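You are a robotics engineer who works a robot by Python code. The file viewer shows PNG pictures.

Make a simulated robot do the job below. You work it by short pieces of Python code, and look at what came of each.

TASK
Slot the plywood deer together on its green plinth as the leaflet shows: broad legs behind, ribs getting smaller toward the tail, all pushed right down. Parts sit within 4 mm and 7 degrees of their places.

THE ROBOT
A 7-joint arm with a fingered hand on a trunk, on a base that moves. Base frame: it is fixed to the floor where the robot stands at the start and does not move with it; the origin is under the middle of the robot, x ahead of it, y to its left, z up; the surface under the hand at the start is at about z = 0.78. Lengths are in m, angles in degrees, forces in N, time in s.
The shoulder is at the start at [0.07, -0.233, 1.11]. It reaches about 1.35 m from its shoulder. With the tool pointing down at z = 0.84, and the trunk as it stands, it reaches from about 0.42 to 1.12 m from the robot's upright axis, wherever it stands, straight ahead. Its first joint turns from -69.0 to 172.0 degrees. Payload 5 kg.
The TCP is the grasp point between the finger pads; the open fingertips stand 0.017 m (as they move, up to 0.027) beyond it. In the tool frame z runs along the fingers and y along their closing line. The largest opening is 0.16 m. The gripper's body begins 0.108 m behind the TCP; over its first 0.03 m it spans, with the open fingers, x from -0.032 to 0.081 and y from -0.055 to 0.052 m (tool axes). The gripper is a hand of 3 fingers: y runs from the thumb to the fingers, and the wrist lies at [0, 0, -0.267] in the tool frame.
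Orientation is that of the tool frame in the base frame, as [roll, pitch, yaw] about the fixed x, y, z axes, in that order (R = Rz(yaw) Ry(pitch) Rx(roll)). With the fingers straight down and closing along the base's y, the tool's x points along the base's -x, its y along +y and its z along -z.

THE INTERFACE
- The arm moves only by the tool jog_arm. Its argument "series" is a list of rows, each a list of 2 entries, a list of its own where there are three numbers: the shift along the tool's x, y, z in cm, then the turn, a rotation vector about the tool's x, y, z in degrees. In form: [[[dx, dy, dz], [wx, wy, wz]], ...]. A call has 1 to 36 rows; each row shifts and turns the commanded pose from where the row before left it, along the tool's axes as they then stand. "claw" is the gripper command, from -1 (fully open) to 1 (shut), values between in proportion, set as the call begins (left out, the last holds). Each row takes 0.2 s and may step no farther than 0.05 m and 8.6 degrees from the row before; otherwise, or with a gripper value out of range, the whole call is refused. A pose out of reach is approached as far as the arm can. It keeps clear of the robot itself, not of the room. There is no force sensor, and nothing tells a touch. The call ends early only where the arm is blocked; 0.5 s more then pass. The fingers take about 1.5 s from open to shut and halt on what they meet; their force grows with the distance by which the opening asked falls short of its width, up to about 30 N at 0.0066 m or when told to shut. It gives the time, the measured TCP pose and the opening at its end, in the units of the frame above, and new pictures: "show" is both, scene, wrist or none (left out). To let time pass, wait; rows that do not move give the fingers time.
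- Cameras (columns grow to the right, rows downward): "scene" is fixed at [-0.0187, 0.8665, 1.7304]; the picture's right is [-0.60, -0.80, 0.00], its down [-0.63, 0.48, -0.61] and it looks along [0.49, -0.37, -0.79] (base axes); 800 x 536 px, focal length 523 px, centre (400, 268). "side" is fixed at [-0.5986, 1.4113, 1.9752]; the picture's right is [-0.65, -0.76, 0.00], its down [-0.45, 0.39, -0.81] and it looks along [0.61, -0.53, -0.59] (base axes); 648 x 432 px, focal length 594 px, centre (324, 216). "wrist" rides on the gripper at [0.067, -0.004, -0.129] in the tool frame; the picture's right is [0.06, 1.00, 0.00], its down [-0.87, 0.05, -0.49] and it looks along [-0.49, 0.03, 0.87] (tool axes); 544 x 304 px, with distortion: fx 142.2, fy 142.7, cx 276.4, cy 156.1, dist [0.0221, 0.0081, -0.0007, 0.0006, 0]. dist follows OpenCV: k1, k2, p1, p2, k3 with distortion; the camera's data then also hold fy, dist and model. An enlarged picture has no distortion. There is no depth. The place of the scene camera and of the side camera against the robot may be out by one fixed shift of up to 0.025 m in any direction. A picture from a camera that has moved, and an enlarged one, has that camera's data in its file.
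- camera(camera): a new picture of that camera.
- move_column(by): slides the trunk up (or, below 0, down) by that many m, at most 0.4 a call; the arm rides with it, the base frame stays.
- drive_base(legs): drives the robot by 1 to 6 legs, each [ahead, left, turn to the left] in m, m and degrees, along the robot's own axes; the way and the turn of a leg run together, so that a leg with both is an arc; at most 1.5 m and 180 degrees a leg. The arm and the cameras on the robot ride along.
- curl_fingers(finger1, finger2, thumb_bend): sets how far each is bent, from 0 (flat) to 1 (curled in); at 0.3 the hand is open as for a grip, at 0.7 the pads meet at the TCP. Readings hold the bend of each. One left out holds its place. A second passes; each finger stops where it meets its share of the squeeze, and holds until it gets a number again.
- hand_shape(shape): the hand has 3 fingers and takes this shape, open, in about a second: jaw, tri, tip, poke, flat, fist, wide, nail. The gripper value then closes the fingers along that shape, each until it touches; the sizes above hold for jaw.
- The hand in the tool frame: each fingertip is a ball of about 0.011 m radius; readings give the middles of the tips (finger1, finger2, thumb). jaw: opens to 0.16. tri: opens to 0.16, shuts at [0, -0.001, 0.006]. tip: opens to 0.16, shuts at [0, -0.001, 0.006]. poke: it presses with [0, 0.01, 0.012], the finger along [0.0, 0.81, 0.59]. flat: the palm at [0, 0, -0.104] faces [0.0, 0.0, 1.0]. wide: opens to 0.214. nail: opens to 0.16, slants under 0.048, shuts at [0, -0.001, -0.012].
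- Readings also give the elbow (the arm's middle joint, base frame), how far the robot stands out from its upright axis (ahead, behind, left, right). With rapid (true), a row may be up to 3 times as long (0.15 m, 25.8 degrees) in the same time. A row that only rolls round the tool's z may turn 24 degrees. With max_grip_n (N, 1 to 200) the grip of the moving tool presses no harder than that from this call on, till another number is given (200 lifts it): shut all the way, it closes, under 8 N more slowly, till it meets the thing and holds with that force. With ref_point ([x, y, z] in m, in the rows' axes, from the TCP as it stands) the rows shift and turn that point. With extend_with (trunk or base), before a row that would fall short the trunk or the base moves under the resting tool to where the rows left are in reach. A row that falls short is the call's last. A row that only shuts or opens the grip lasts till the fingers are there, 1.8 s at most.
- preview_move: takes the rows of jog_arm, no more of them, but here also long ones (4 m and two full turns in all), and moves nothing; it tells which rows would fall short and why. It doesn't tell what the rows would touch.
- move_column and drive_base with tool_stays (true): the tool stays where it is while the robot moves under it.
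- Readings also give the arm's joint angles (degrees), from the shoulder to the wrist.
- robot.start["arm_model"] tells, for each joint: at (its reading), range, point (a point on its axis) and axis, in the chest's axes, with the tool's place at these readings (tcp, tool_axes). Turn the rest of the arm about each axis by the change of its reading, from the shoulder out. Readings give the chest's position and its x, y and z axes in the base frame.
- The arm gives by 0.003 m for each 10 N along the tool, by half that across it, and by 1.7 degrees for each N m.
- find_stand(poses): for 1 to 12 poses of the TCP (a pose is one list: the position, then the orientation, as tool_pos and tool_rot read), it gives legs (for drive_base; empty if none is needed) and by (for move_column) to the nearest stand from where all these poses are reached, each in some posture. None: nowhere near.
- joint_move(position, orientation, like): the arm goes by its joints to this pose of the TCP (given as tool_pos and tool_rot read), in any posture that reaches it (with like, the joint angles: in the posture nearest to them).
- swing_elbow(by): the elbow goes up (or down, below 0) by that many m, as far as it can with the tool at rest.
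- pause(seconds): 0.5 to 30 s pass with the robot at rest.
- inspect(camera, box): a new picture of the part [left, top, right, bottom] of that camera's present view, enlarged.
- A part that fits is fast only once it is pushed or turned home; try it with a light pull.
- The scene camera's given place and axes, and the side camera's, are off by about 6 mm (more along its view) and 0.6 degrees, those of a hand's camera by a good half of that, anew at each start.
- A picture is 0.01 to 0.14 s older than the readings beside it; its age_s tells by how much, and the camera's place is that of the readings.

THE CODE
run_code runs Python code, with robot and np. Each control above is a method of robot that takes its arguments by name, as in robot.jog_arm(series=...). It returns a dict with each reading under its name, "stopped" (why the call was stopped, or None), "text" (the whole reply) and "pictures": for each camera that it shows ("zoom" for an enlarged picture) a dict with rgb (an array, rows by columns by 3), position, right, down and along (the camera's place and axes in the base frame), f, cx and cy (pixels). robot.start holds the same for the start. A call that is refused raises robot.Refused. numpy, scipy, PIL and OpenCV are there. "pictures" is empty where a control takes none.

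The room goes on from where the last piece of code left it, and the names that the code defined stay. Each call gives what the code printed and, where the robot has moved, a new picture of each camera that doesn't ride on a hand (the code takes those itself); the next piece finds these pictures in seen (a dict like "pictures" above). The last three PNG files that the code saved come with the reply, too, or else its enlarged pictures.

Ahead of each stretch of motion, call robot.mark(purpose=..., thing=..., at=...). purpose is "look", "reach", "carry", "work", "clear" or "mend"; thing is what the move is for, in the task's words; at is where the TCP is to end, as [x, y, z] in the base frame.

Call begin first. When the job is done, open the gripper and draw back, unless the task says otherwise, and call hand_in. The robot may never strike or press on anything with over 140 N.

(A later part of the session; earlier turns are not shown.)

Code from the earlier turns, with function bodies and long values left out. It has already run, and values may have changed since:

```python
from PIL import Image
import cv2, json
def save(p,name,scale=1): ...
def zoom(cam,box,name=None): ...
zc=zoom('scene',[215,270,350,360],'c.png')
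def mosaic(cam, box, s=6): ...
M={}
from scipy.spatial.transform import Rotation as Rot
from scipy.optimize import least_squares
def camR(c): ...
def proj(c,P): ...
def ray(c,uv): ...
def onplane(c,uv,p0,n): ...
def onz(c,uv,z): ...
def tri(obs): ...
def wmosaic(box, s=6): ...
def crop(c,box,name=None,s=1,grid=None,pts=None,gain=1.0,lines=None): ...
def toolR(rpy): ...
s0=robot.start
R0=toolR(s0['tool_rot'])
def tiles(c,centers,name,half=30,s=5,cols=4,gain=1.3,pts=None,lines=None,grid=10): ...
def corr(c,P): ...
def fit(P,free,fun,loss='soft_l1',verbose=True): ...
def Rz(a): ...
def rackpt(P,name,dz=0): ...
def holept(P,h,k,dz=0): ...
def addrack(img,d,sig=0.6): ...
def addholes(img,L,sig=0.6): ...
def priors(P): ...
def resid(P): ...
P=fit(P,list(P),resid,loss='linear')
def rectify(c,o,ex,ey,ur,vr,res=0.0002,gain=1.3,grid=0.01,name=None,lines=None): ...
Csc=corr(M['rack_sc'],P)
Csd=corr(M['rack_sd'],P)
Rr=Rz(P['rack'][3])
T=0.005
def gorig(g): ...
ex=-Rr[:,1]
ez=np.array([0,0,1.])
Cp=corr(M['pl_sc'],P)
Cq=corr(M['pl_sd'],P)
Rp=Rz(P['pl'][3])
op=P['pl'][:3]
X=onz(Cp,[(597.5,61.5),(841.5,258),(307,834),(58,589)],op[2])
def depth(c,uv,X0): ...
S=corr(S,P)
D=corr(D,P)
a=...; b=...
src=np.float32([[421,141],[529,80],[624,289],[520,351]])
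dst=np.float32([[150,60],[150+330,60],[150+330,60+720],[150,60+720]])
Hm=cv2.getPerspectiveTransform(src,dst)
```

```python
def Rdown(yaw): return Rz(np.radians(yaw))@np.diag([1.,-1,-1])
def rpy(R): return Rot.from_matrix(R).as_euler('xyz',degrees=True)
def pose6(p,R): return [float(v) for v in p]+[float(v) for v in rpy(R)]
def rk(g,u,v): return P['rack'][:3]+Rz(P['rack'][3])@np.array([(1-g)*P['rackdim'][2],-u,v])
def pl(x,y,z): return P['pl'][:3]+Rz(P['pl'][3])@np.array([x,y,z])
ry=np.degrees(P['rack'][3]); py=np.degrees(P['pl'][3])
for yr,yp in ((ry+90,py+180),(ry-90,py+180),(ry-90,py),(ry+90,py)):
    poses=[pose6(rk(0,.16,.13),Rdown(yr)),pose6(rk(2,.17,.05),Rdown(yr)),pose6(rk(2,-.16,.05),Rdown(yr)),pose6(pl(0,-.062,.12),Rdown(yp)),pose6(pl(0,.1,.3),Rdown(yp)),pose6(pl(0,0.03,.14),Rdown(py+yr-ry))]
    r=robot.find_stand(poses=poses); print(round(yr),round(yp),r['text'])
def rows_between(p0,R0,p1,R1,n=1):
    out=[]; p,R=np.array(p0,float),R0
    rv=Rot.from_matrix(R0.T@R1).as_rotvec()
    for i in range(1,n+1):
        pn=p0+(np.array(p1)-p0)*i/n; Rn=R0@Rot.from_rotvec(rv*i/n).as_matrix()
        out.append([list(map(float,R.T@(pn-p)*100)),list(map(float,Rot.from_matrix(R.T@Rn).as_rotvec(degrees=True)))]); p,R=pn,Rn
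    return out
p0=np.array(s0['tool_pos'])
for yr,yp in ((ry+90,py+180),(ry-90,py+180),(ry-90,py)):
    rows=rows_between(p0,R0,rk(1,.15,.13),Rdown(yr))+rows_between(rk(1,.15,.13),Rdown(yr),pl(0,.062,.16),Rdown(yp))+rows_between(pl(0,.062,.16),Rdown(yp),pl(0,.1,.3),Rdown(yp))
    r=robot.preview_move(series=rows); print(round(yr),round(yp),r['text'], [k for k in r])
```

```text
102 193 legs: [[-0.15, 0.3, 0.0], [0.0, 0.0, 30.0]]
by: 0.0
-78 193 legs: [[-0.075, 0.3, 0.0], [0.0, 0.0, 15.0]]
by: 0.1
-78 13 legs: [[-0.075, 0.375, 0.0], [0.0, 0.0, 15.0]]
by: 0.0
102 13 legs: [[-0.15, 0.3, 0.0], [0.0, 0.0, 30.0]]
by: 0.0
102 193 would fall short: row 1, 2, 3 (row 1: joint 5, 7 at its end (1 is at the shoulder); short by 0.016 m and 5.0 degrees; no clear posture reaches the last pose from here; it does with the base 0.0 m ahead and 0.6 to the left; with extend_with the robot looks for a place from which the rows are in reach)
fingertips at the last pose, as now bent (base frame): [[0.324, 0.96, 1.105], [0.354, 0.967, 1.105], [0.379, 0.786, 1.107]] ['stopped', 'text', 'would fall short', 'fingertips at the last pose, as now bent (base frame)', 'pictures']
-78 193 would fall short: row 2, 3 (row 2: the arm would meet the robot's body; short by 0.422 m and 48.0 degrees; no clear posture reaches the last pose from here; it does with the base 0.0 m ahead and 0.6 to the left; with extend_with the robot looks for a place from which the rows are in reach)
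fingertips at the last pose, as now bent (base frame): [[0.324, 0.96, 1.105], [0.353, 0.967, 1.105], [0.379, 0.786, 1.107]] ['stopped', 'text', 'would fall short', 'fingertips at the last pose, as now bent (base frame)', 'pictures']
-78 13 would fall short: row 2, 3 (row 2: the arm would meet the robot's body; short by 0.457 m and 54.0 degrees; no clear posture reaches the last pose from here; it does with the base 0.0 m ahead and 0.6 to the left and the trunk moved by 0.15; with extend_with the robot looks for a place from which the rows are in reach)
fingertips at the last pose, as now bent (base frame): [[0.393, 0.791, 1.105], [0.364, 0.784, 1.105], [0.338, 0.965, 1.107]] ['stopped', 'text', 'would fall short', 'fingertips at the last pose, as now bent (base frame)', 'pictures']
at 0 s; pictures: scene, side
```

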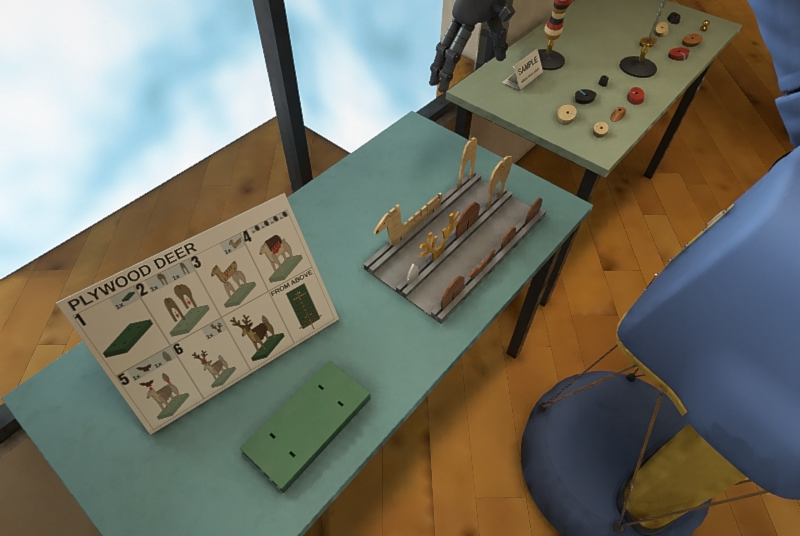

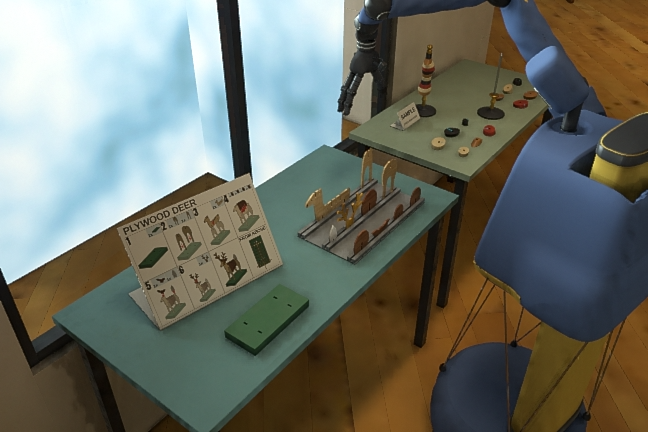

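```python
AM=robot.start['arm_model']; q_at=np.array(AM['at']); QR=np.array(AM['range']); APT=np.array(AM['point']); AAX=np.array(AM['axis']); AAX/=np.linalg.norm(AAX,axis=1,keepdims=True)
TAX=np.array(AM['tool_axes']).T; U_,_,V_=np.linalg.svd(TAX); TAX=U_@V_
def fk(q,full=False):
    R=np.eye(3); t=np.zeros(3); pts=[]; axs=[]
    for i in range(7):
        pts.append(R@APT[i]+t); axs.append(R@AAX[i])
        Ri=Rot.from_rotvec(AAX[i]*np.radians(q[i]-q_at[i])).as_matrix()
        t=t+R@(APT[i]-Ri@APT[i]); R=R@Ri
    p=R@np.array(AM['tcp'])+t
    return (p,R@TAX,np.array(pts),np.array(axs)) if full else (p,R@TAX)
def ik(p,R,q0,wm=0.02,it=80):
    q=np.array(q0,float); mid=QR.mean(1); hw=(QR[:,1]-QR[:,0])/2
    for k in range(it):
        pc,Rc,pts,axs=fk(q,True)
        e=np.r_[p-pc,0.3*Rot.from_matrix(R@Rc.T).as_rotvec()]
        J=np.vstack([np.cross(axs,pc-pts).T,0.3*axs.T])
        Ji=J.T@np.linalg.inv(J@J.T+1e-4*np.eye(6))
        g=-((q-mid)/hw)**7*wm*10
        dq=Ji@e+(np.eye(7)-np.linalg.pinv(J)@J)@g
        dq*=min(1,0.25/np.abs(dq).max())
        q=np.clip(q+np.degrees(dq),QR[:,0],QR[:,1])
    return q,np.linalg.norm(e)
def tochest(p,R,st):
    Rb=Rz(np.radians(st[2])); return Rb.T@(p-np.array([st[0],st[1],1.1104+st[3]])),Rb.T@R
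for st in [(-0.15,0.45,12,0),(-0.2,0.6,12,0),(-0.15,0.6,12,0),(-0.2,0.65,12,0.1),(-0.15,0.55,12,0.1),(-0.15,0.55,12,0.2),(-0.15,0.55,12,-0.1)]:
    print(st)
    for nm,p,y in [('legF',rk(0,.16,.13),ry-90),('rib3',rk(2,.17,.05),ry-90),('rib2',rk(2,-.16,.05),ry-90),('plH',pl(0,-.062,.12),py+180),('plA',pl(0,.1,.3),py+180),('plH0',pl(0,-.062,.12),py),('plS',pl(0,0.03,.14),py-90)]:
        q,e=ik(*tochest(p,Rdown(y),st),[100,20,-80,90,-40,40,0]); print('  ',nm,np.round(q),round(e,4),np.round(fk(q,True)[2][3],2))
```

```text
(-0.15, 0.45, 12, 0)
   legF [ 131.   53. -132.   95.  -81.   23.  -56.] 0.0 [ 0.35 -0.67  0.22]
   rib3 [ 135.   76. -129.  122.  -84.   11.  -46.] 0.0386 [ 0.2  -0.77  0.1 ]
   rib2 [ 123.   42. -117.  134.  -71.   15.   -2.] 0.0 [ 0.44 -0.58  0.23]
   plH [ 126.    7. -109.  111.  -63.   28.  104.] 0.0 [ 0.53 -0.26  0.32]
   plA [ 140.   -9. -107.   88.  -65.   50.  100.] 0.0 [ 0.43 -0.11  0.42]
   plH0 [ 126.    7. -109.  111.  -63.   28.  -75.] 0.0 [ 0.52 -0.26  0.32]
   plS [ 127.   -2. -108.  103.  -62.   32.   16.] 0.0 [ 0.52 -0.18  0.33]
(-0.2, 0.6, 12, 0)
   legF [ 130.   56. -136.   78.  -84.   23.  -76.] 0.0056 [ 0.34 -0.68  0.2 ]
   rib3 [ 133.   82. -125.  105.  -84.    7.  -69.] 0.1034 [ 0.16 -0.78  0.06]
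   rib2 [ 127.   59. -124.  130.  -78.   14.  -23.] 0.0 [ 0.33 -0.69  0.18]
   plH [ 127.   22. -113.  120.  -66.   26.   95.] 0.0 [ 0.5  -0.41  0.31]
   plA [ 140.    6. -109.  102.  -66.   46.   96.] 0.0 [ 0.43 -0.26  0.43]
   plH0 [ 127.   22. -113.  120.  -66.   26.  -85.] 0.0 [ 0.5  -0.41  0.31]
   plS [ 128.   13. -111.  114.  -64.   29.   10.] 0.0 [ 0.51 -0.32  0.33]
(-0.15, 0.6, 12, 0)
   legF [ 135.   61. -136.   87.  -84.   20.  -72.] 0.0176 [ 0.29 -0.71  0.19]
   rib3 [ 121.   88. -106.  112.  -84.    6.  -67.] 0.1577 [ 0.12 -0.79  0.02]
   rib2 [ 129.   61. -123.  136.  -78.   14.  -18.] 0.0 [ 0.31 -0.7   0.18]
   plH [ 128.   22. -111.  125.  -65.   25.  102.] 0.0 [ 0.49 -0.41  0.32]
   plA [ 141.    7. -105.  107.  -65.   46.  102.] 0.0 [ 0.43 -0.26  0.43]
   plH0 [ 128.   22. -111.  125.  -65.   25.  -78.] 0.0 [ 0.49 -0.41  0.32]
   plS [ 129.   13. -108.  119.  -63.   29.   16.] 0.0 [ 0.5  -0.32  0.34]
(-0.2, 0.65, 12, 0.1)
   legF [ 119.   62. -128.   76.  -82.   16.  -80.] 0.0 [ 0.33 -0.71  0.13]
   rib3 [ 106.   87. -107.  101.  -84.    1.  -76.] 0.0418 [ 0.14 -0.79  0.01]
   rib2 [ 114.   66. -121.  128.  -77.    3.  -30.] 0.0 [ 0.31 -0.73  0.09]
   plH [ 118.   27. -115.  124.  -67.   15.   94.] 0.0 [ 0.53 -0.46  0.23]
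   plA [ 133.   12. -109.  112.  -64.   35.  100.] 0.0 [ 0.48 -0.31  0.37]
   plH0 [ 118.   27. -115.  124.  -67.   15.  -86.] 0.0 [ 0.53 -0.46  0.23]
   plS [ 119.   17. -113.  120.  -65.   18.   10.] 0.0 [ 0.55 -0.37  0.26]
(-0.15, 0.55, 12, 0.1)
   legF [ 122.   63. -128.   92.  -81.   14.  -65.] 0.0 [ 0.32 -0.72  0.13]
   rib3 [ 107.   86. -108.  116.  -84.    1.  -60.] 0.0395 [ 0.14 -0.79  0.01]
   rib2 [ 113.   55. -119.  135.  -74.    2.  -13.] 0.0 [ 0.39 -0.67  0.12]
   plH [ 118.   16. -112.  122.  -64.   16.  104.] 0.0 [ 0.56 -0.35  0.25]
   plA [ 132.    2. -106.  106.  -63.   37.  107.] 0.0 [ 0.49 -0.21  0.37]
   plH0 [ 118.   16. -112.  122.  -64.   16.  -76.] 0.0 [ 0.56 -0.35  0.25]
   plS [ 119.    6. -110.  115.  -63.   20.   18.] 0.0 [ 0.56 -0.26  0.27]
(-0.15, 0.55, 12, 0.2)
   legF [ 108.   65. -120.   91.  -77.    8.  -65.] 0.0 [ 0.33 -0.72  0.07]
   rib3 [  87.   85. -100.  113.  -78.   -5.  -62.] 0.0 [ 0.15 -0.79 -0.01]
   rib2 [  98.   55. -116.  131.  -72.   -9.  -16.] 0.0 [ 0.41 -0.67  0.04]
   plH [ 108.   15. -114.  121.  -65.    6.  103.] 0.0 [ 0.59 -0.34  0.16]
   plA [ 124.    0. -107.  109.  -63.   27.  109.] 0.0 [ 0.54 -0.2   0.31]
   plH0 [ 108.   15. -114.  121.  -65.    6.  -77.] 0.0 [ 0.59 -0.34  0.16]
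   plS [ 110.    5. -112.  114.  -63.   10.   17.] 0.0 [ 0.6  -0.25  0.18]
(-0.15, 0.55, 12, -0.1)
   legF [ 143.   53. -142.   86.  -84.   29.  -70.] 0.0265 [ 0.3  -0.67  0.27]
   rib3 [ 153.   80. -132.  114.  -84.   17.  -61.] 0.1731 [ 0.14 -0.78  0.1 ]
   rib2 [ 139.   53. -122.  134.  -77.   26.  -13.] 0.0 [ 0.32 -0.66  0.26]
   plH [ 136.   18. -109.  118.  -65.   37.  100.] 0.0 [ 0.45 -0.37  0.38]
   plA [ 149.    1. -108.   94.  -67.   58.   95.] 0.0 [ 0.37 -0.2   0.48]
   plH0 [ 136.   18. -109.  118.  -65.   37.  -80.] 0.0 [ 0.45 -0.37  0.39]
   plS [ 136.    9. -107.  110.  -64.   40.   14.] 0.0 [ 0.46 -0.28  0.4 ]
at 0 s; pictures: none, as the robot has not moved
```

```python
import itertools,time
KEY=[('legF',rk(0,.16,.13),ry-90),('legFup',rk(0,.16,.2),ry-90),('rib3',rk(2,.17,.05),ry-90),('rib3up',rk(2,.17,.2),ry-90),('rib2',rk(2,-.16,.05),ry-90),('plH',pl(0,-.062,.12),py+180),('plA',pl(0,.1,.3),py+180),('plA2',pl(0,.1,.2),py+180)]
t0=time.time(); res=[]
for st in itertools.product([-0.3,-0.2],[0.3,0.45,0.6],[-10,5,20],[0.15,0.3]):
    m=[]
    for nm,p,y in KEY:
        q,e=ik(*tochest(p,Rdown(y),st),[110,40,-110,100,-70,15,0],it=25)
        m.append(min(np.min(q-QR[:,0]),np.min(QR[:,1]-q))-e*1000)
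    res.append((min(m),st,np.round(m)))
res.sort(key=lambda r:-r[0])
for r in res[:12]: print(r)
print(time.time()-t0)
for uv in [(625,125),(480,265),(545,120),(500,330)]:
    d=ray(D,uv)[0]; t=-(D['position'][:2]@d[:2])/(d[:2]@d[:2]); print(D['position']+t*d)
print(tri([(S,(618,328)),(D,(474,268))]))
```

```text
(np.float64(8.739934126255909), (-0.3, 0.6, 5, 0.3), array([13., 10., 17.,  9., 17., 17., 18., 18.]))
(np.float64(7.291018136780953), (-0.2, 0.6, -10, 0.15), array([11.,  9., 12.,  8., 16., 20.,  9.,  7.]))
(np.float64(6.552028696722189), (-0.3, 0.3, 20, 0.3), array([14., 11., 16.,  8., 17., 16.,  7.,  7.]))
(np.float64(6.463289059868425), (-0.2, 0.3, 20, 0.3), array([13., 11., 16.,  6., 17., 17.,  7.,  7.]))
(np.float64(6.116856974848356), (-0.2, 0.6, 5, 0.3), array([13., 10., 17.,  6., 16., 18., 20., 19.]))
(np.float64(5.928901138543501), (-0.2, 0.45, 5, 0.3), array([14., 12., 17.,  9., 17., 18.,  7.,  6.]))
(np.float64(5.88920917093091), (-0.3, 0.45, 5, 0.3), array([14., 12., 17., 11., 17., 17.,  6.,  6.]))
(np.float64(5.830117881066629), (-0.3, 0.45, 5, 0.15), array([ 9.,  7., 11.,  6., 16., 18.,  6.,  6.]))
(np.float64(5.789441492980494), (-0.3, 0.6, -10, 0.15), array([ 8.,  6., 12.,  9., 16., 18.,  6.,  6.]))
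(np.float64(5.391622494743966), (-0.2, 0.6, -10, 0.3), array([14., 13., 17., 12., 17., 18.,  7.,  5.]))
(np.float64(4.822361921835689), (-0.3, 0.6, -10, 0.3), array([14., 11., 18., 12., 18., 17.,  5.,  5.]))
(np.float64(4.257403225650866), (-0.3, 0.45, 20, 0.3), array([13.,  9., 17.,  4., 16., 17., 17., 16.]))
7.627681493759155
[-0.0744 -0.027   1.3015]
[0.1701 0.0994 0.7512]
[0.0975 0.0497 1.2743]
[0.0804 0.0397 0.4851]
(array([0.1722, 0.115 , 0.751 ]), [array([-3.8,  1.2]), array([ 2.4, -1.2])])
at 0 s; pictures: none, as the robot has not moved
```

```python
def rel(p,R,st):
    Rb=Rz(np.radians(st[2])); return Rb.T@(p-np.array([st[0],st[1],st[3]])),Rb.T@R
for st in [(-0.22,0.6,0,0.3),(-0.22,0.55,5,0.3),(-0.22,0.6,5,0.25)]:
    print(st)
    print(' stand',robot.find_stand(poses=[pose6(*rel(p,Rdown(y),st)) for nm,p,y in KEY])['text'].replace('\n',' '))
    for seq in ([KEY[1],KEY[0],KEY[1],KEY[5]],[KEY[3],KEY[2],KEY[3],KEY[6]],[KEY[4],KEY[7]]):
        pp,RR=p0,R0; rows=[]
        for nm,p,y in seq:
            pn,Rn=rel(p,Rdown(y),st); rows+=rows_between(pp,RR,pn,Rn); pp,RR=pn,Rn
        try: print('  ',[s[0] for s in seq],robot.preview_move(series=rows)['would fall short'])
        except Exception as e: print(e)
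    for nm,p,y in KEY:
        q,e=ik(*tochest(p,Rdown(y),st),[110,40,-110,100,-70,15,0],it=40); print('  ',nm,np.round(q),round(e,4))
```

```text
(-0.22, 0.6, 0, 0.3)
 stand legs: [[0.075, 0.0, 0.0]] by: 0.0
'would fall short'
'would fall short'
'would fall short'
   legF [  93.   42. -114.   64.  -71.   12.  -78.] 0.0
   legFup [ 100.   42. -118.   67.  -73.   15.  -76.] 0.0
   rib3 [  84.   62. -107.   91.  -68.   -3.  -73.] 0.0
   rib3up [ 105.   64. -117.   97.  -75.    5.  -69.] 0.0
   rib2 [  87.   42. -112.  111.  -68.  -10.  -35.] 0.0
   plH [  97.    8. -114.  106.  -66.    1.   84.] 0.0
   plA [ 114.   -7. -109.  101.  -64.   20.   95.] 0.0
   plA2 [ 104.   -8. -111.   99.  -65.   11.   93.] 0.0
(-0.22, 0.55, 5, 0.3)
 stand legs: [] by: 0.0
'would fall short'
'would fall short'
'would fall short'
   legF [  94.   47. -114.   71.  -71.    9.  -72.] 0.0
   legFup [ 101.   48. -118.   74.  -73.   13.  -71.] 0.0
   rib3 [  83.   67. -106.   97.  -68.   -5.  -67.] 0.0
   rib3up [ 105.   68. -117.  103.  -77.    3.  -63.] 0.0
   rib2 [  87.   44. -112.  113.  -68.  -11.  -29.] 0.0
   plH [  97.    8. -114.  105.  -66.    1.   88.] 0.0
   plA [ 114.   -7. -110.   98.  -64.   21.   97.] 0.0
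   plA2 [ 104.   -7. -111.   96.  -66.   12.   95.] 0.0
(-0.22, 0.6, 5, 0.25)
 stand legs: [] by: 0.0
'would fall short'
'would fall short'
'would fall short'
   legF [  99.   49. -117.   70.  -73.   12.  -76.] 0.0
   legFup [ 106.   49. -121.   71.  -75.   16.  -75.] 0.0
   rib3 [  90.   70. -109.   96.  -71.   -2.  -71.] 0.0
   rib3up [ 114.   71. -121.  100.  -80.    6.  -69.] 0.0
   rib2 [  92.   49. -114.  117.  -70.   -8.  -31.] 0.0
   plH [ 102.   13. -115.  111.  -66.    4.   88.] 0.0
   plA [ 119.   -1. -109.  104.  -63.   24.   98.] 0.0
   plA2 [ 110.   -2. -111.  103.  -64.   15.   97.] 0.0
at 0 s; pictures: scene, side
```

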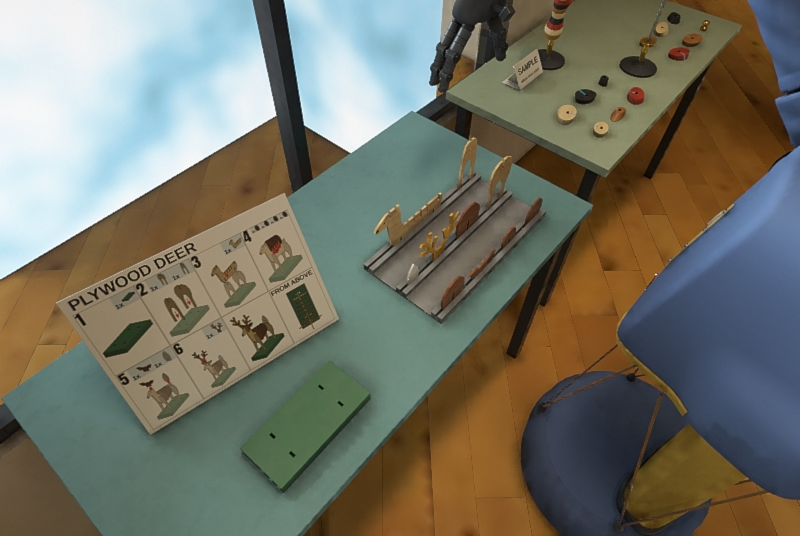

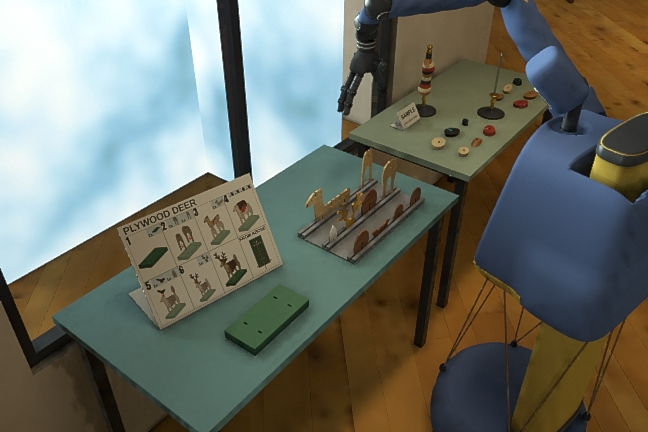

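```python
LOG=[]
def show(r,keys=('stopped','clock','tool_pos','tool_rot','grip_width','joint angles')):
    print({k:r.get(k) for k in keys})
robot.mark(purpose='reach',thing='broad legs (stand that reaches rack and plinth)',at=[0.7207,0.1083,1.1226])
r=robot.move_column(by=0.27,tool_stays=True); print(r['text'])
if not r['stopped']:
    r=robot.drive_base(legs=[[-0.18,0.575,5.0]],tool_stays=True); print(r['text'])
last=r
```

```text
clock: 4.5
tool_pos: [0.7204, 0.1088, 1.1205]
tool_rot: [179.9, -0.1, -179.9]
grip_width: 0.1597
shape: jaw
bend: [0.3, 0.3, 0.3]
fingertips: [[0.0152, 0.09, 0.0079], [-0.0143, 0.0897, 0.0066], [-0.0004, -0.0922, 0.005]]
joint angles: [114.1, 9.2, -109.9, 98.7, -70.8, 21.0, 88.9]
elbow: [0.587, -0.2876, 1.5984]
trunk travel left (down, up): [-0.77, 0.17]
robot x, y, heading: [-0.0015, 0.0027, -0.1]
stands out: [0.77, 0.28, 0.28, 0.367]
chest position: [0.0074, -0.0016, 1.3791]
chest axes: [[1.0, 0.0, -0.0049], [0.0, 1.0, 0.0016], [0.0049, -0.0016, 1.0]]
clock: 16.8
tool_pos: [0.7195, 0.0992, 1.1201]
tool_rot: [-180.0, -0.1, -179.8]
grip_width: 0.1598
shape: jaw
bend: [0.3, 0.3, 0.3]
fingertips: [[0.0149, 0.0898, 0.0055], [-0.015, 0.0895, 0.006], [-0.0004, -0.0922, 0.005]]
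joint angles: [119.3, 43.6, -133.1, 74.4, -74.4, 25.5, 31.4]
elbow: [0.3034, -0.0016, 1.5655]
trunk travel left (down, up): [-0.769, 0.171]
robot x, y, heading: [-0.2055, 0.5574, 5.0]
stands out: [0.939, 0.28, 0.28, 0.706]
chest position: [-0.1964, 0.5529, 1.3794]
chest axes: [[0.9962, 0.0864, -0.005], [-0.0864, 0.9962, 0.0052], [0.0054, -0.0047, 1.0]]
at 17 s; pictures: scene, side
```

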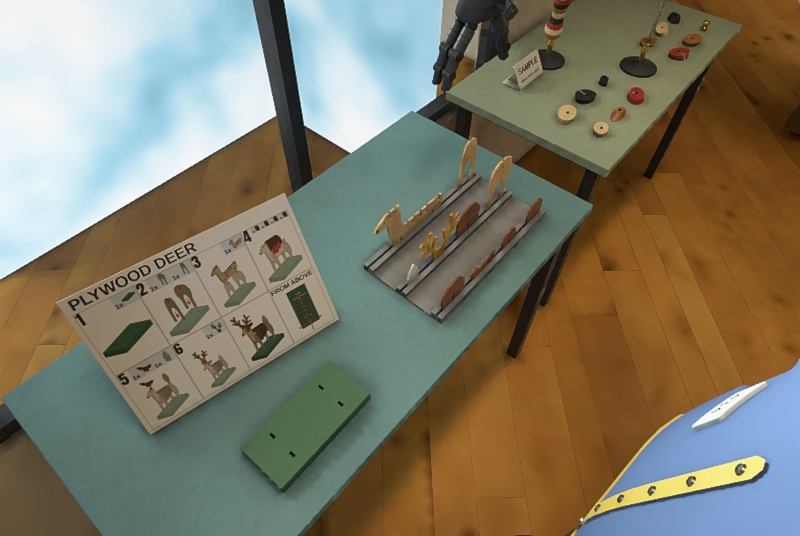

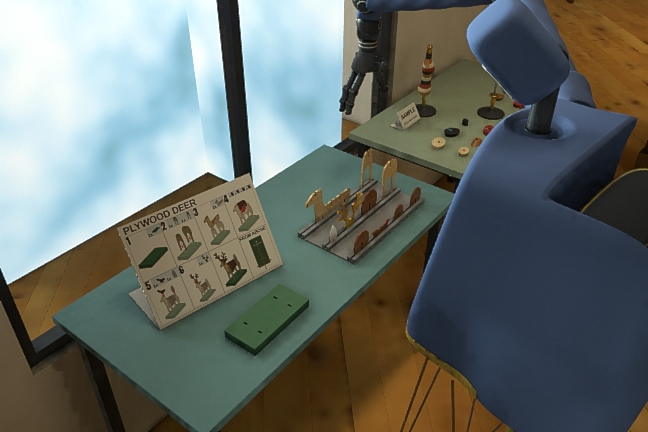

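```python
def sym(half):  # half: from bottom centre round the right side to the top centre
    h=[tuple(p) for p in half]; l=[(-u,v) for u,v in h[::-1] if abs(u)>1e-9]
    return np.array(h+l,float)
VB=-12.8; SW=2.8; MW=4.3; CH=2.6
def slotb(top): return [(0,top),(SW,top),(SW,VB+CH),(MW,VB)]
def slott(u,top,bot): return [(u+MW,top),(u+SW,top-CH),(u+SW,bot),(u-SW,bot),(u-SW,top-CH),(u-MW,top)]
OUT={}
leg_in=[(0,80.9),(12,75),(19.6,48),(20.1,VB),(32,VB)]
leg_top=[(MW,141.3),(SW,141.3-CH),(SW,116.6),(0,116.6)]
OUT['legF']=sym(leg_in+[(31.3,46),(27.6,112),(20.6,135),(12,141.3)]+leg_top)
OUT['legH']=sym(leg_in+[(33,46),(43.7,80),(45.9,104.4),(36,130.6),(16.3,141.3)]+leg_top)
def rib(w,top,st):
    h=top-VB
    return sym(slotb(st)+[(0.45*w,VB),(0.86*w,VB+0.15*h),(w,VB+0.46*h),(0.885*w,VB+0.745*h),(0.5*w,VB+0.94*h),(0,top)])
OUT['rib1']=rib(45.6,82.5,34.5); OUT['rib2']=rib(39.5,71.5,29.8); OUT['rib3']=rib(33.6,62,24.8); OUT['rib4']=rib(27.7,50.8,18.8)
OUT['tail']=sym(slotb(4.6)+[(11,VB),(16.5,0),(18,14),(13,39),(0,56.2)])
OUT['ears']=sym(slotb(3)+[(17.5,VB),(17.5,4),(36.5,7),(51.3,28.7),(30,29.7),(13,20.7),(0,22.6)])
OUT['antl']=sym(slotb(4.5)+[(20,VB),(20,30),(30,42),(32.5,47.5),(67.3,59.8),(64.3,68.4),(38.4,59),(44.8,75.5),(70,91.3),(65.3,98.8),(44.8,86.3),(41.5,111.2),(33,110.3),(36.7,80),(27,54.3),(19.2,82),(10.7,79.7),(20,44.6),(8.3,28.7),(0,28.7)])
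sp=[(-118,VB),(-102.3-MW,VB),(-102.3-SW,VB+CH),(-102.3-SW,11.5),(-102.3+SW,11.5),(-102.3+SW,VB+CH),(-102.3+MW,VB),(21.7-MW,VB),(21.7-SW,VB+CH),(21.7-SW,11.5),(21.7+SW,11.5),(21.7+SW,VB+CH),(21.7+MW,VB),(36,VB),(52,4),(56.4,27.3),(51.7,43.3)]
sp+=slott(41.8,43.3,27.2)
for u in (-4.2,-28.2,-52.2,-76.2): sp+=slott(u,43.3,19.2)
sp+=[(-90,43.3),(-101.3,61),(-106.4,109),(-110.3,123.3)]+slott(-120.2,123.3,107.2)+slott(-141,123.3,105.1)+[(-152,123.3),(-186,104.8),(-190,95),(-182.3,87),(-148,85.8),(-136,11)]
OUT['spine']=np.array(sp,float)-[-40.3,0]
RACK={'legF':(0,160.0),'legH':(1,149.7),'spine':(0,-40.3),'rib1':(1,29.8),'rib2':(2,-160.1),'rib3':(2,169.7),'rib4':(2,59.6),'tail':(1,-175),'ears':(2,-50.2),'antl':(1,-83.2)}
# part frame: x=u, y=thickness, z=v ; in the rack x=-rack y, y=+rack x
RP=np.array([[0,1,0],[-1,0,0],[0,0,1.]])
def rackpose(n):
    g,u=RACK[n]; return rk(g,u/1000,0),Rz(P['rack'][3])@RP
class Prism:
    def __init__(s,poly,t=0.005):
        s.poly=np.array(poly)/1000; s.t=t
        a=s.poly; ar=0.5*np.sum(a[:,0]*np.roll(a[:,1],-1)-a[:,1]*np.roll(a[:,0],-1))
        if ar<0: s.poly=s.poly[::-1]
        s.lo=s.poly.min(0)-0.002; s.res=0.0001; sz=((s.poly.max(0)+0.002-s.lo)/s.res).astype(int)
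        m=np.zeros(sz[::-1],np.uint8); cv2.fillPoly(m,[np.round((s.poly-s.lo)/s.res*16).astype(np.int32)],1,shift=4)
        s.mask=cv2.erode(m,np.ones((5,5),np.uint8))
    def inside(s,uv):
        ij=np.round((uv-s.lo)/s.res).astype(int); ok=(ij[...,0]>=0)&(ij[...,1]>=0)&(ij[...,0]<s.mask.shape[1])&(ij[...,1]<s.mask.shape[0])
        out=np.zeros(ok.shape,bool); out[ok]=s.mask[ij[...,1][ok],ij[...,0][ok]]>0; return out
    def blocks(s,X,C):  # X local points, C local camera
        d=C-X; h=s.t/2-0.00015; dy=np.where(np.abs(d[:,1])<1e-9,1e-9,d[:,1])
        t1=(-h-X[:,1])/dy; t2=(h-X[:,1])/dy; a=np.clip(np.minimum(t1,t2),0,1); b=np.clip(np.maximum(t1,t2),0,1)
        L=np.linalg.norm(d,axis=1); b=np.minimum(b,a+0.3/L)
        n=int(np.clip(np.max((b-a)*L)/0.0005,4,300))
        ts=a[:,None]+(b-a)[:,None]*np.linspace(0,1,n)[None]
        Q=X[:,None]+ts[...,None]*d[:,None]
        return (b>a)&s.inside(Q[...,[0,2]]).any(1)
    def samples(s,step=0.001):
        Xs=[];Ts=[];N1=[];N2=[];ID=[]; n=len(s.poly)
        for i in range(n):
            a,b=s.poly[i],s.poly[(i+1)%n]; L=np.linalg.norm(b-a)
            if L<0.0025: continue
            t=(b-a)/L; k=max(1,int((L-0.0016)/step)); ls=L/2+(np.arange(k)-(k-1)/2)*step
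            for sg in (-1,1):
                for l in ls:
                    p=a+t*l; Xs.append([p[0],sg*s.t/2,p[1]]); Ts.append([t[0],0,t[1]]); N1.append([0,sg,0]); N2.append([t[1],0,-t[0]]); ID.append(i)
        for i in range(n):
            a,b,c=s.poly[i-1],s.poly[i],s.poly[(i+1)%n]; t1=(b-a)/np.linalg.norm(b-a); t2=(c-b)/np.linalg.norm(c-b)
            if t1@t2>0.8 or t1[0]*t2[1]-t1[1]*t2[0]<0: continue
            for w in np.arange(-s.t/2+0.0012,s.t/2-0.001,step):
                Xs.append([b[0],w,b[1]]); Ts.append([0,1,0]); N1.append([t1[1],0,-t1[0]]); N2.append([t2[1],0,-t2[0]]); ID.append(-1-i)
        return [np.array(v) for v in (Xs,Ts,N1,N2,ID)]
PR={n:Prism(o) for n,o in OUT.items()}
SMP={n:PR[n].samples() for n in PR}
def visible(c,n,pose,others=()):
    p,R=pose; X,Tn,N1,N2,ID=SMP[n]; C=(c['position']-p)@R
    d=C-X; f1=np.sum(d*N1,1)>0; f2=np.sum(d*N2,1)>0
    ok=(f1|f2)&~PR[n].blocks(X,C)
    W=X@R.T+p
    for m,(p2,R2) in others:
        ok&=~PR[m].blocks((W-p2)@R2,(c['position']-p2)@R2)
    ok&=((W-c['position'])@np.array(c['along']))>0.02
    return ok,(f1^f2)
def overlay(c,items,box,name=None,s=1,gain=1.3,extra=None,occ=()):
    im=crop(c,box,None,s,None,gain=gain)
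    for i,(n,pose) in enumerate(items):
        ok,sil=visible(c,n,pose,[it for j,it in enumerate(items) if j!=i]+list(occ))
        uv=(proj(c,SMP[n][0][ok]@pose[1].T+pose[0])-box[:2])*s-0.5
        for q in uv:
            if abs(q[0])<1e4 and abs(q[1])<1e4: cv2.circle(im,(int(q[0]*16),int(q[1]*16)),10,(255,0,255),-1,cv2.LINE_AA,4)
    if extra is not None:
        for q in (proj(c,extra)-box[:2])*s-0.5: cv2.circle(im,(int(q[0]*16),int(q[1]*16)),16,(0,255,255),-1,cv2.LINE_AA,4)
    if name: Image.fromarray(im).save(name)
    return im
items=[(n,rackpose(n)) for n in RACK]
overlay(Csc,items,[130,60,1180,1120],'a.png',1.3)
overlay(corr(M['w0'],P),items,[600,30,1850,620],'b.png',1.2);
```

```text
at 17 s; pictures: a.png, b.png
```

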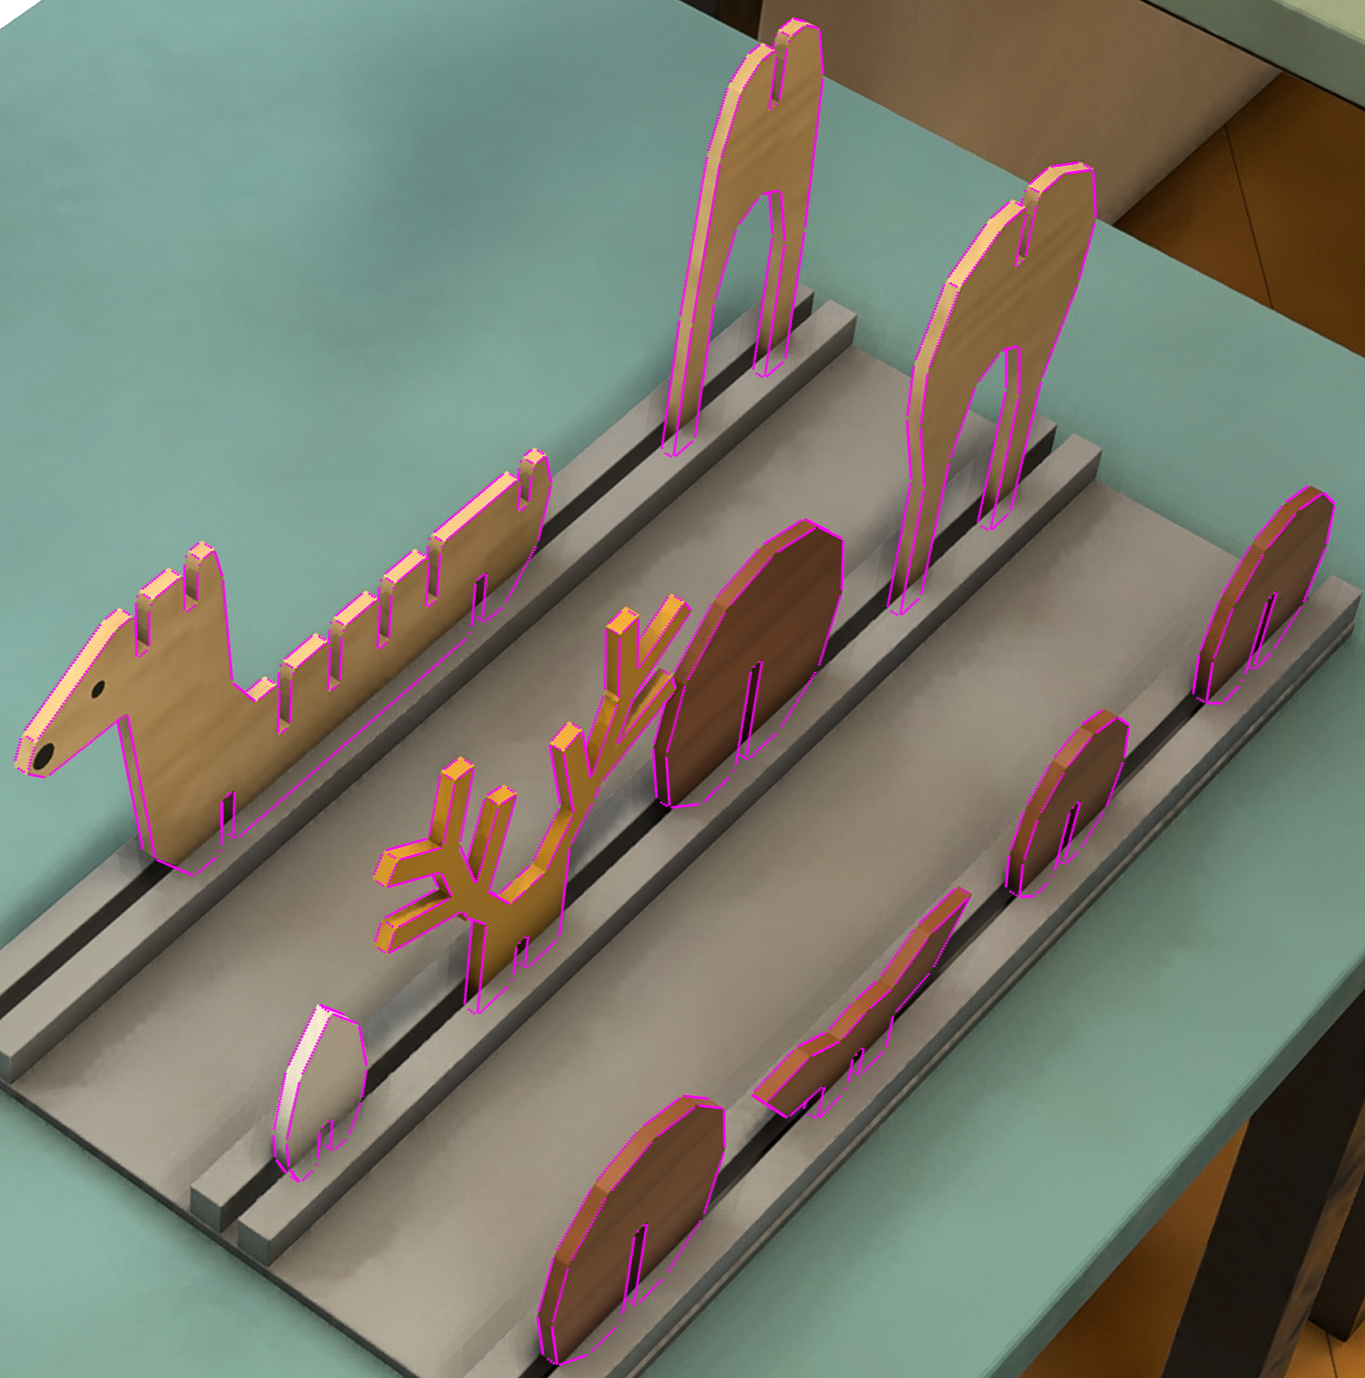

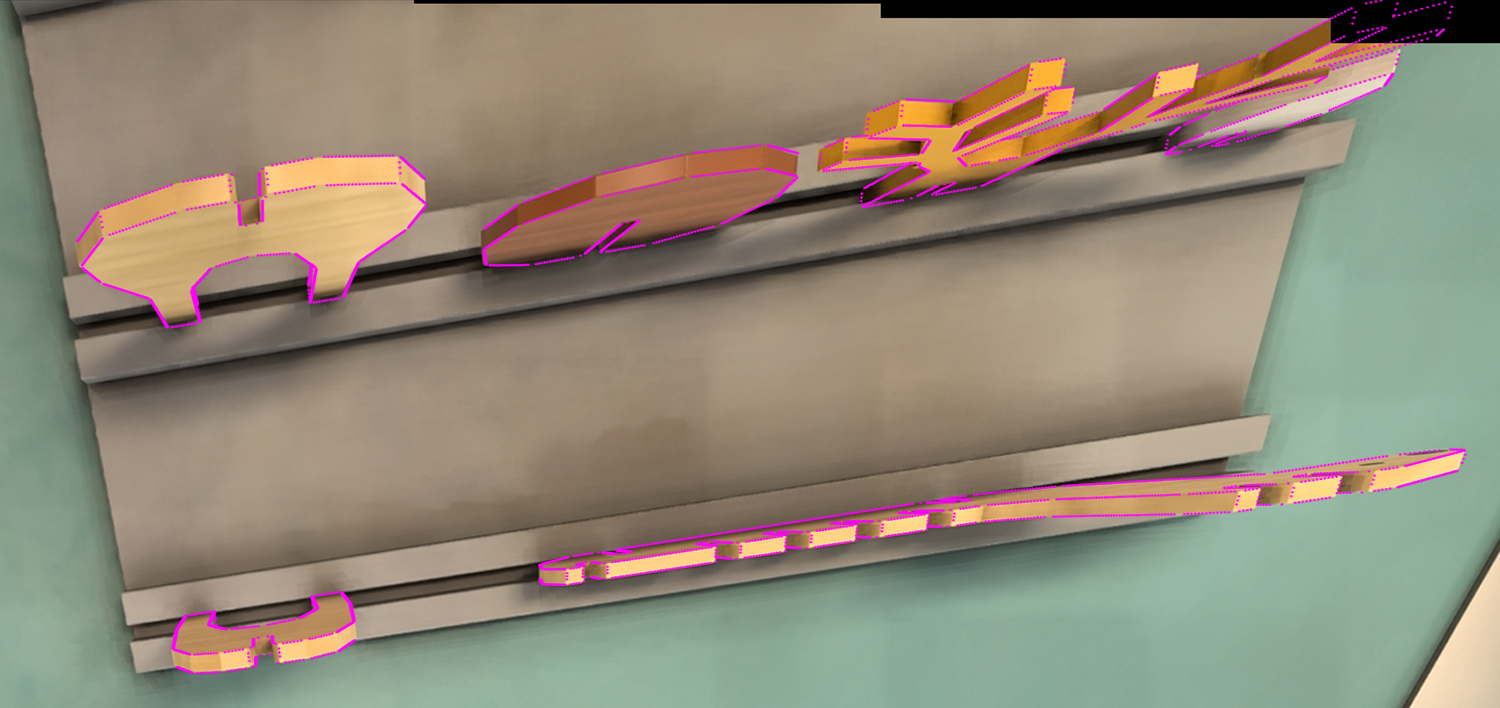

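```python
from scipy.spatial.transform import Slerp
def meas(r): return np.array(r['tool_pos'],float),toolR(r['tool_rot'])
CMD=list(meas(last))
def boxfor(cam,Xs,margin=12):
    c=corr(dict(robot.start['pictures'][cam],cam=cam),P); uv=proj(c,Xs); H,W=c['rgb'].shape[:2]
    x0,y0=np.floor(uv.min(0)-margin); x1,y1=np.ceil(uv.max(0)+margin)
    bw,bh=int(W/6)+1,int(H/6)+1
    if x1-x0<bw: x0=np.floor((x0+x1-bw)/2); x1=x0+bw
    if y1-y0<bh: y0=np.floor((y0+y1-bh)/2); y1=y0+bh
    return [int(max(x0,0)),int(max(y0,0)),int(min(x1,W)),int(min(y1,H))]
def tipsw(r):
    p,R=meas(r); return p+np.array(r['fingertips'])@R.T
SH={}
def shot(name,Xs,wbox=(150,30,410,220),cams=('scene','side','wrist'),margin=12):
    s=dict(r={k:v for k,v in last.items() if k!='pictures'},cmd=(CMD[0].copy(),CMD[1].copy()))
    for cam in cams:
        s[cam]=wmosaic(wbox) if cam=='wrist' else mosaic(cam,boxfor(cam,Xs,margin))
        M[name+'_'+cam]=s[cam]
    SH[name]=s; return s
shot('s1',tipsw(last),wbox=(140,0,500,200))
def mkrows(poses):
    p,R=CMD; rows=[]
    for pn,Rn in poses:
        rows.append([[float(v) for v in R.T@(pn-p)*100],[float(v) for v in Rot.from_matrix(R.T@Rn).as_rotvec(degrees=True)]]); p,R=pn,Rn
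    return rows
def run(poses,claw=None,verbose=True,**kw):
    global last
    for i in range(0,len(poses),36):
        ch=poses[i:i+36]; a=dict(series=mkrows(ch),**kw)
        if claw is not None: a['claw']=claw
        last=robot.jog_arm(**a); CMD[0],CMD[1]=np.array(ch[-1][0],float),ch[-1][1]
        LOG.append((CMD[0].copy(),CMD[1].copy(),{k:v for k,v in last.items() if k!='pictures'}))
        if last['stopped']: print('STOPPED',last['stopped']); break
    if verbose: status()
    return last
def status():
    p,R=meas(last)
    print('t',last['clock'],'pos',p,'meas-cmd mm',np.round((p-CMD[0])*1000,1),'deg',np.round(Rot.from_matrix(R@CMD[1].T).as_rotvec(degrees=True),2),'grip',last['grip_width'],'q',last['joint angles'],'z',last['chest position'][2])
def path(way,R1=None,rspan=(0,1),vmax=0.04,acc=0.012,v0=0.006,v1=0.004,rad=0.06,wmax=7.5):
    # way: list of positions after the present one; rounded corners, eased ends, turn spread over rspan
    pts=[CMD[0]]+[np.array(w,float) for w in way]; R0=CMD[1]; R1=R0 if R1 is None else R1
    dense=[pts[0]]
    for i in range(1,len(pts)-1):
        a,b,c=pts[i-1],pts[i],pts[i+1]; la,lc=np.linalg.norm(b-a),np.linalg.norm(c-b)
        r=rad[i-1] if np.ndim(rad) else rad
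        A=b+(a-b)/la*min(r,la*0.5); C=b+(c-b)/lc*min(r,lc*0.5)
        for t in np.linspace(0,1,30): dense.append((1-t)**2*A+2*t*(1-t)*b+t*t*C)
    dense.append(pts[-1]); dense=np.array(dense)
    s=np.r_[0,np.cumsum(np.linalg.norm(np.diff(dense,axis=0),axis=1))]; L=max(s[-1],1e-9)
    rv=Rot.from_matrix(R0.T@R1).as_rotvec(); ang=np.degrees(np.linalg.norm(rv))
    def fr(x):
        t=np.clip((x/L-rspan[0])/(rspan[1]-rspan[0]),0,1); return 0.5*t+0.5*t*t*(3-2*t)
    xs=np.linspace(0,L,2000); dth=np.gradient(fr(xs),xs)*ang
    v=np.minimum.reduce([np.full_like(xs,vmax),np.sqrt(v0**2+2*acc*xs),np.sqrt(v1**2+2*acc*(L-xs)),wmax/np.maximum(dth,1e-9)])
    tt=np.r_[0,np.cumsum(np.diff(xs)/v[1:])]; n=max(1,int(np.ceil(tt[-1])))
    xi=np.interp(np.arange(1,n+1)/n*tt[-1],tt,xs)
    return [(np.array([np.interp(x,s,dense[:,k]) for k in range(3)]),R0@Rot.from_rotvec(rv*fr(x)).as_matrix()) for x in xi]
def clawfor(w): return float(1-2*w/0.16)
g=rk(1,.1497,.108); pre=rk(1,.1497,.175)
ps=path([pre+[0,0,0.05],pre],Rdown(ry-90),rspan=(0,0.9))
print(len(ps), robot.preview_move(series=mkrows(ps))['text'])
robot.mark(purpose='reach',thing='broad legs',at=list(map(float,g)))
run(ps,claw=clawfor(0.035))
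print(last['fingertips'],last['bend'])
s=shot('s2',np.vstack([tipsw(last),rk(1,.15,0),last['tool_pos']+np.array([0,0,0.13])]),wbox=(120,0,430,220))
save(s['scene'],'a.png'); save(s['side'],'b.png'); overlay(corr(s['wrist'],P),items,[0,0,1860,1320],'c.png',0.75,extra=tipsw(last));
```

```text
16 every row is in reach
fingertips at the last pose, as now bent (base frame): [[0.503, 0.066, 0.975], [0.497, 0.096, 0.974], [0.678, 0.118, 0.976]]
t 21.1 pos [0.5892 0.1013 0.9786] meas-cmd mm [0.6 4.2 0.3] deg [-0.08 -0.12 -0.19] grip 0.0357 q [113.9, 57.2, -130.4, 96.6, -68.8, 9.9, -59.6] z 1.3795
[[0.0149, 0.0281, 0.0061], [-0.0147, 0.0283, 0.006], [0.0003, -0.0296, 0.0051]] [0.61, 0.61, 0.61]
at 21 s; pictures: scene, side, a.png, b.png, c.png
```

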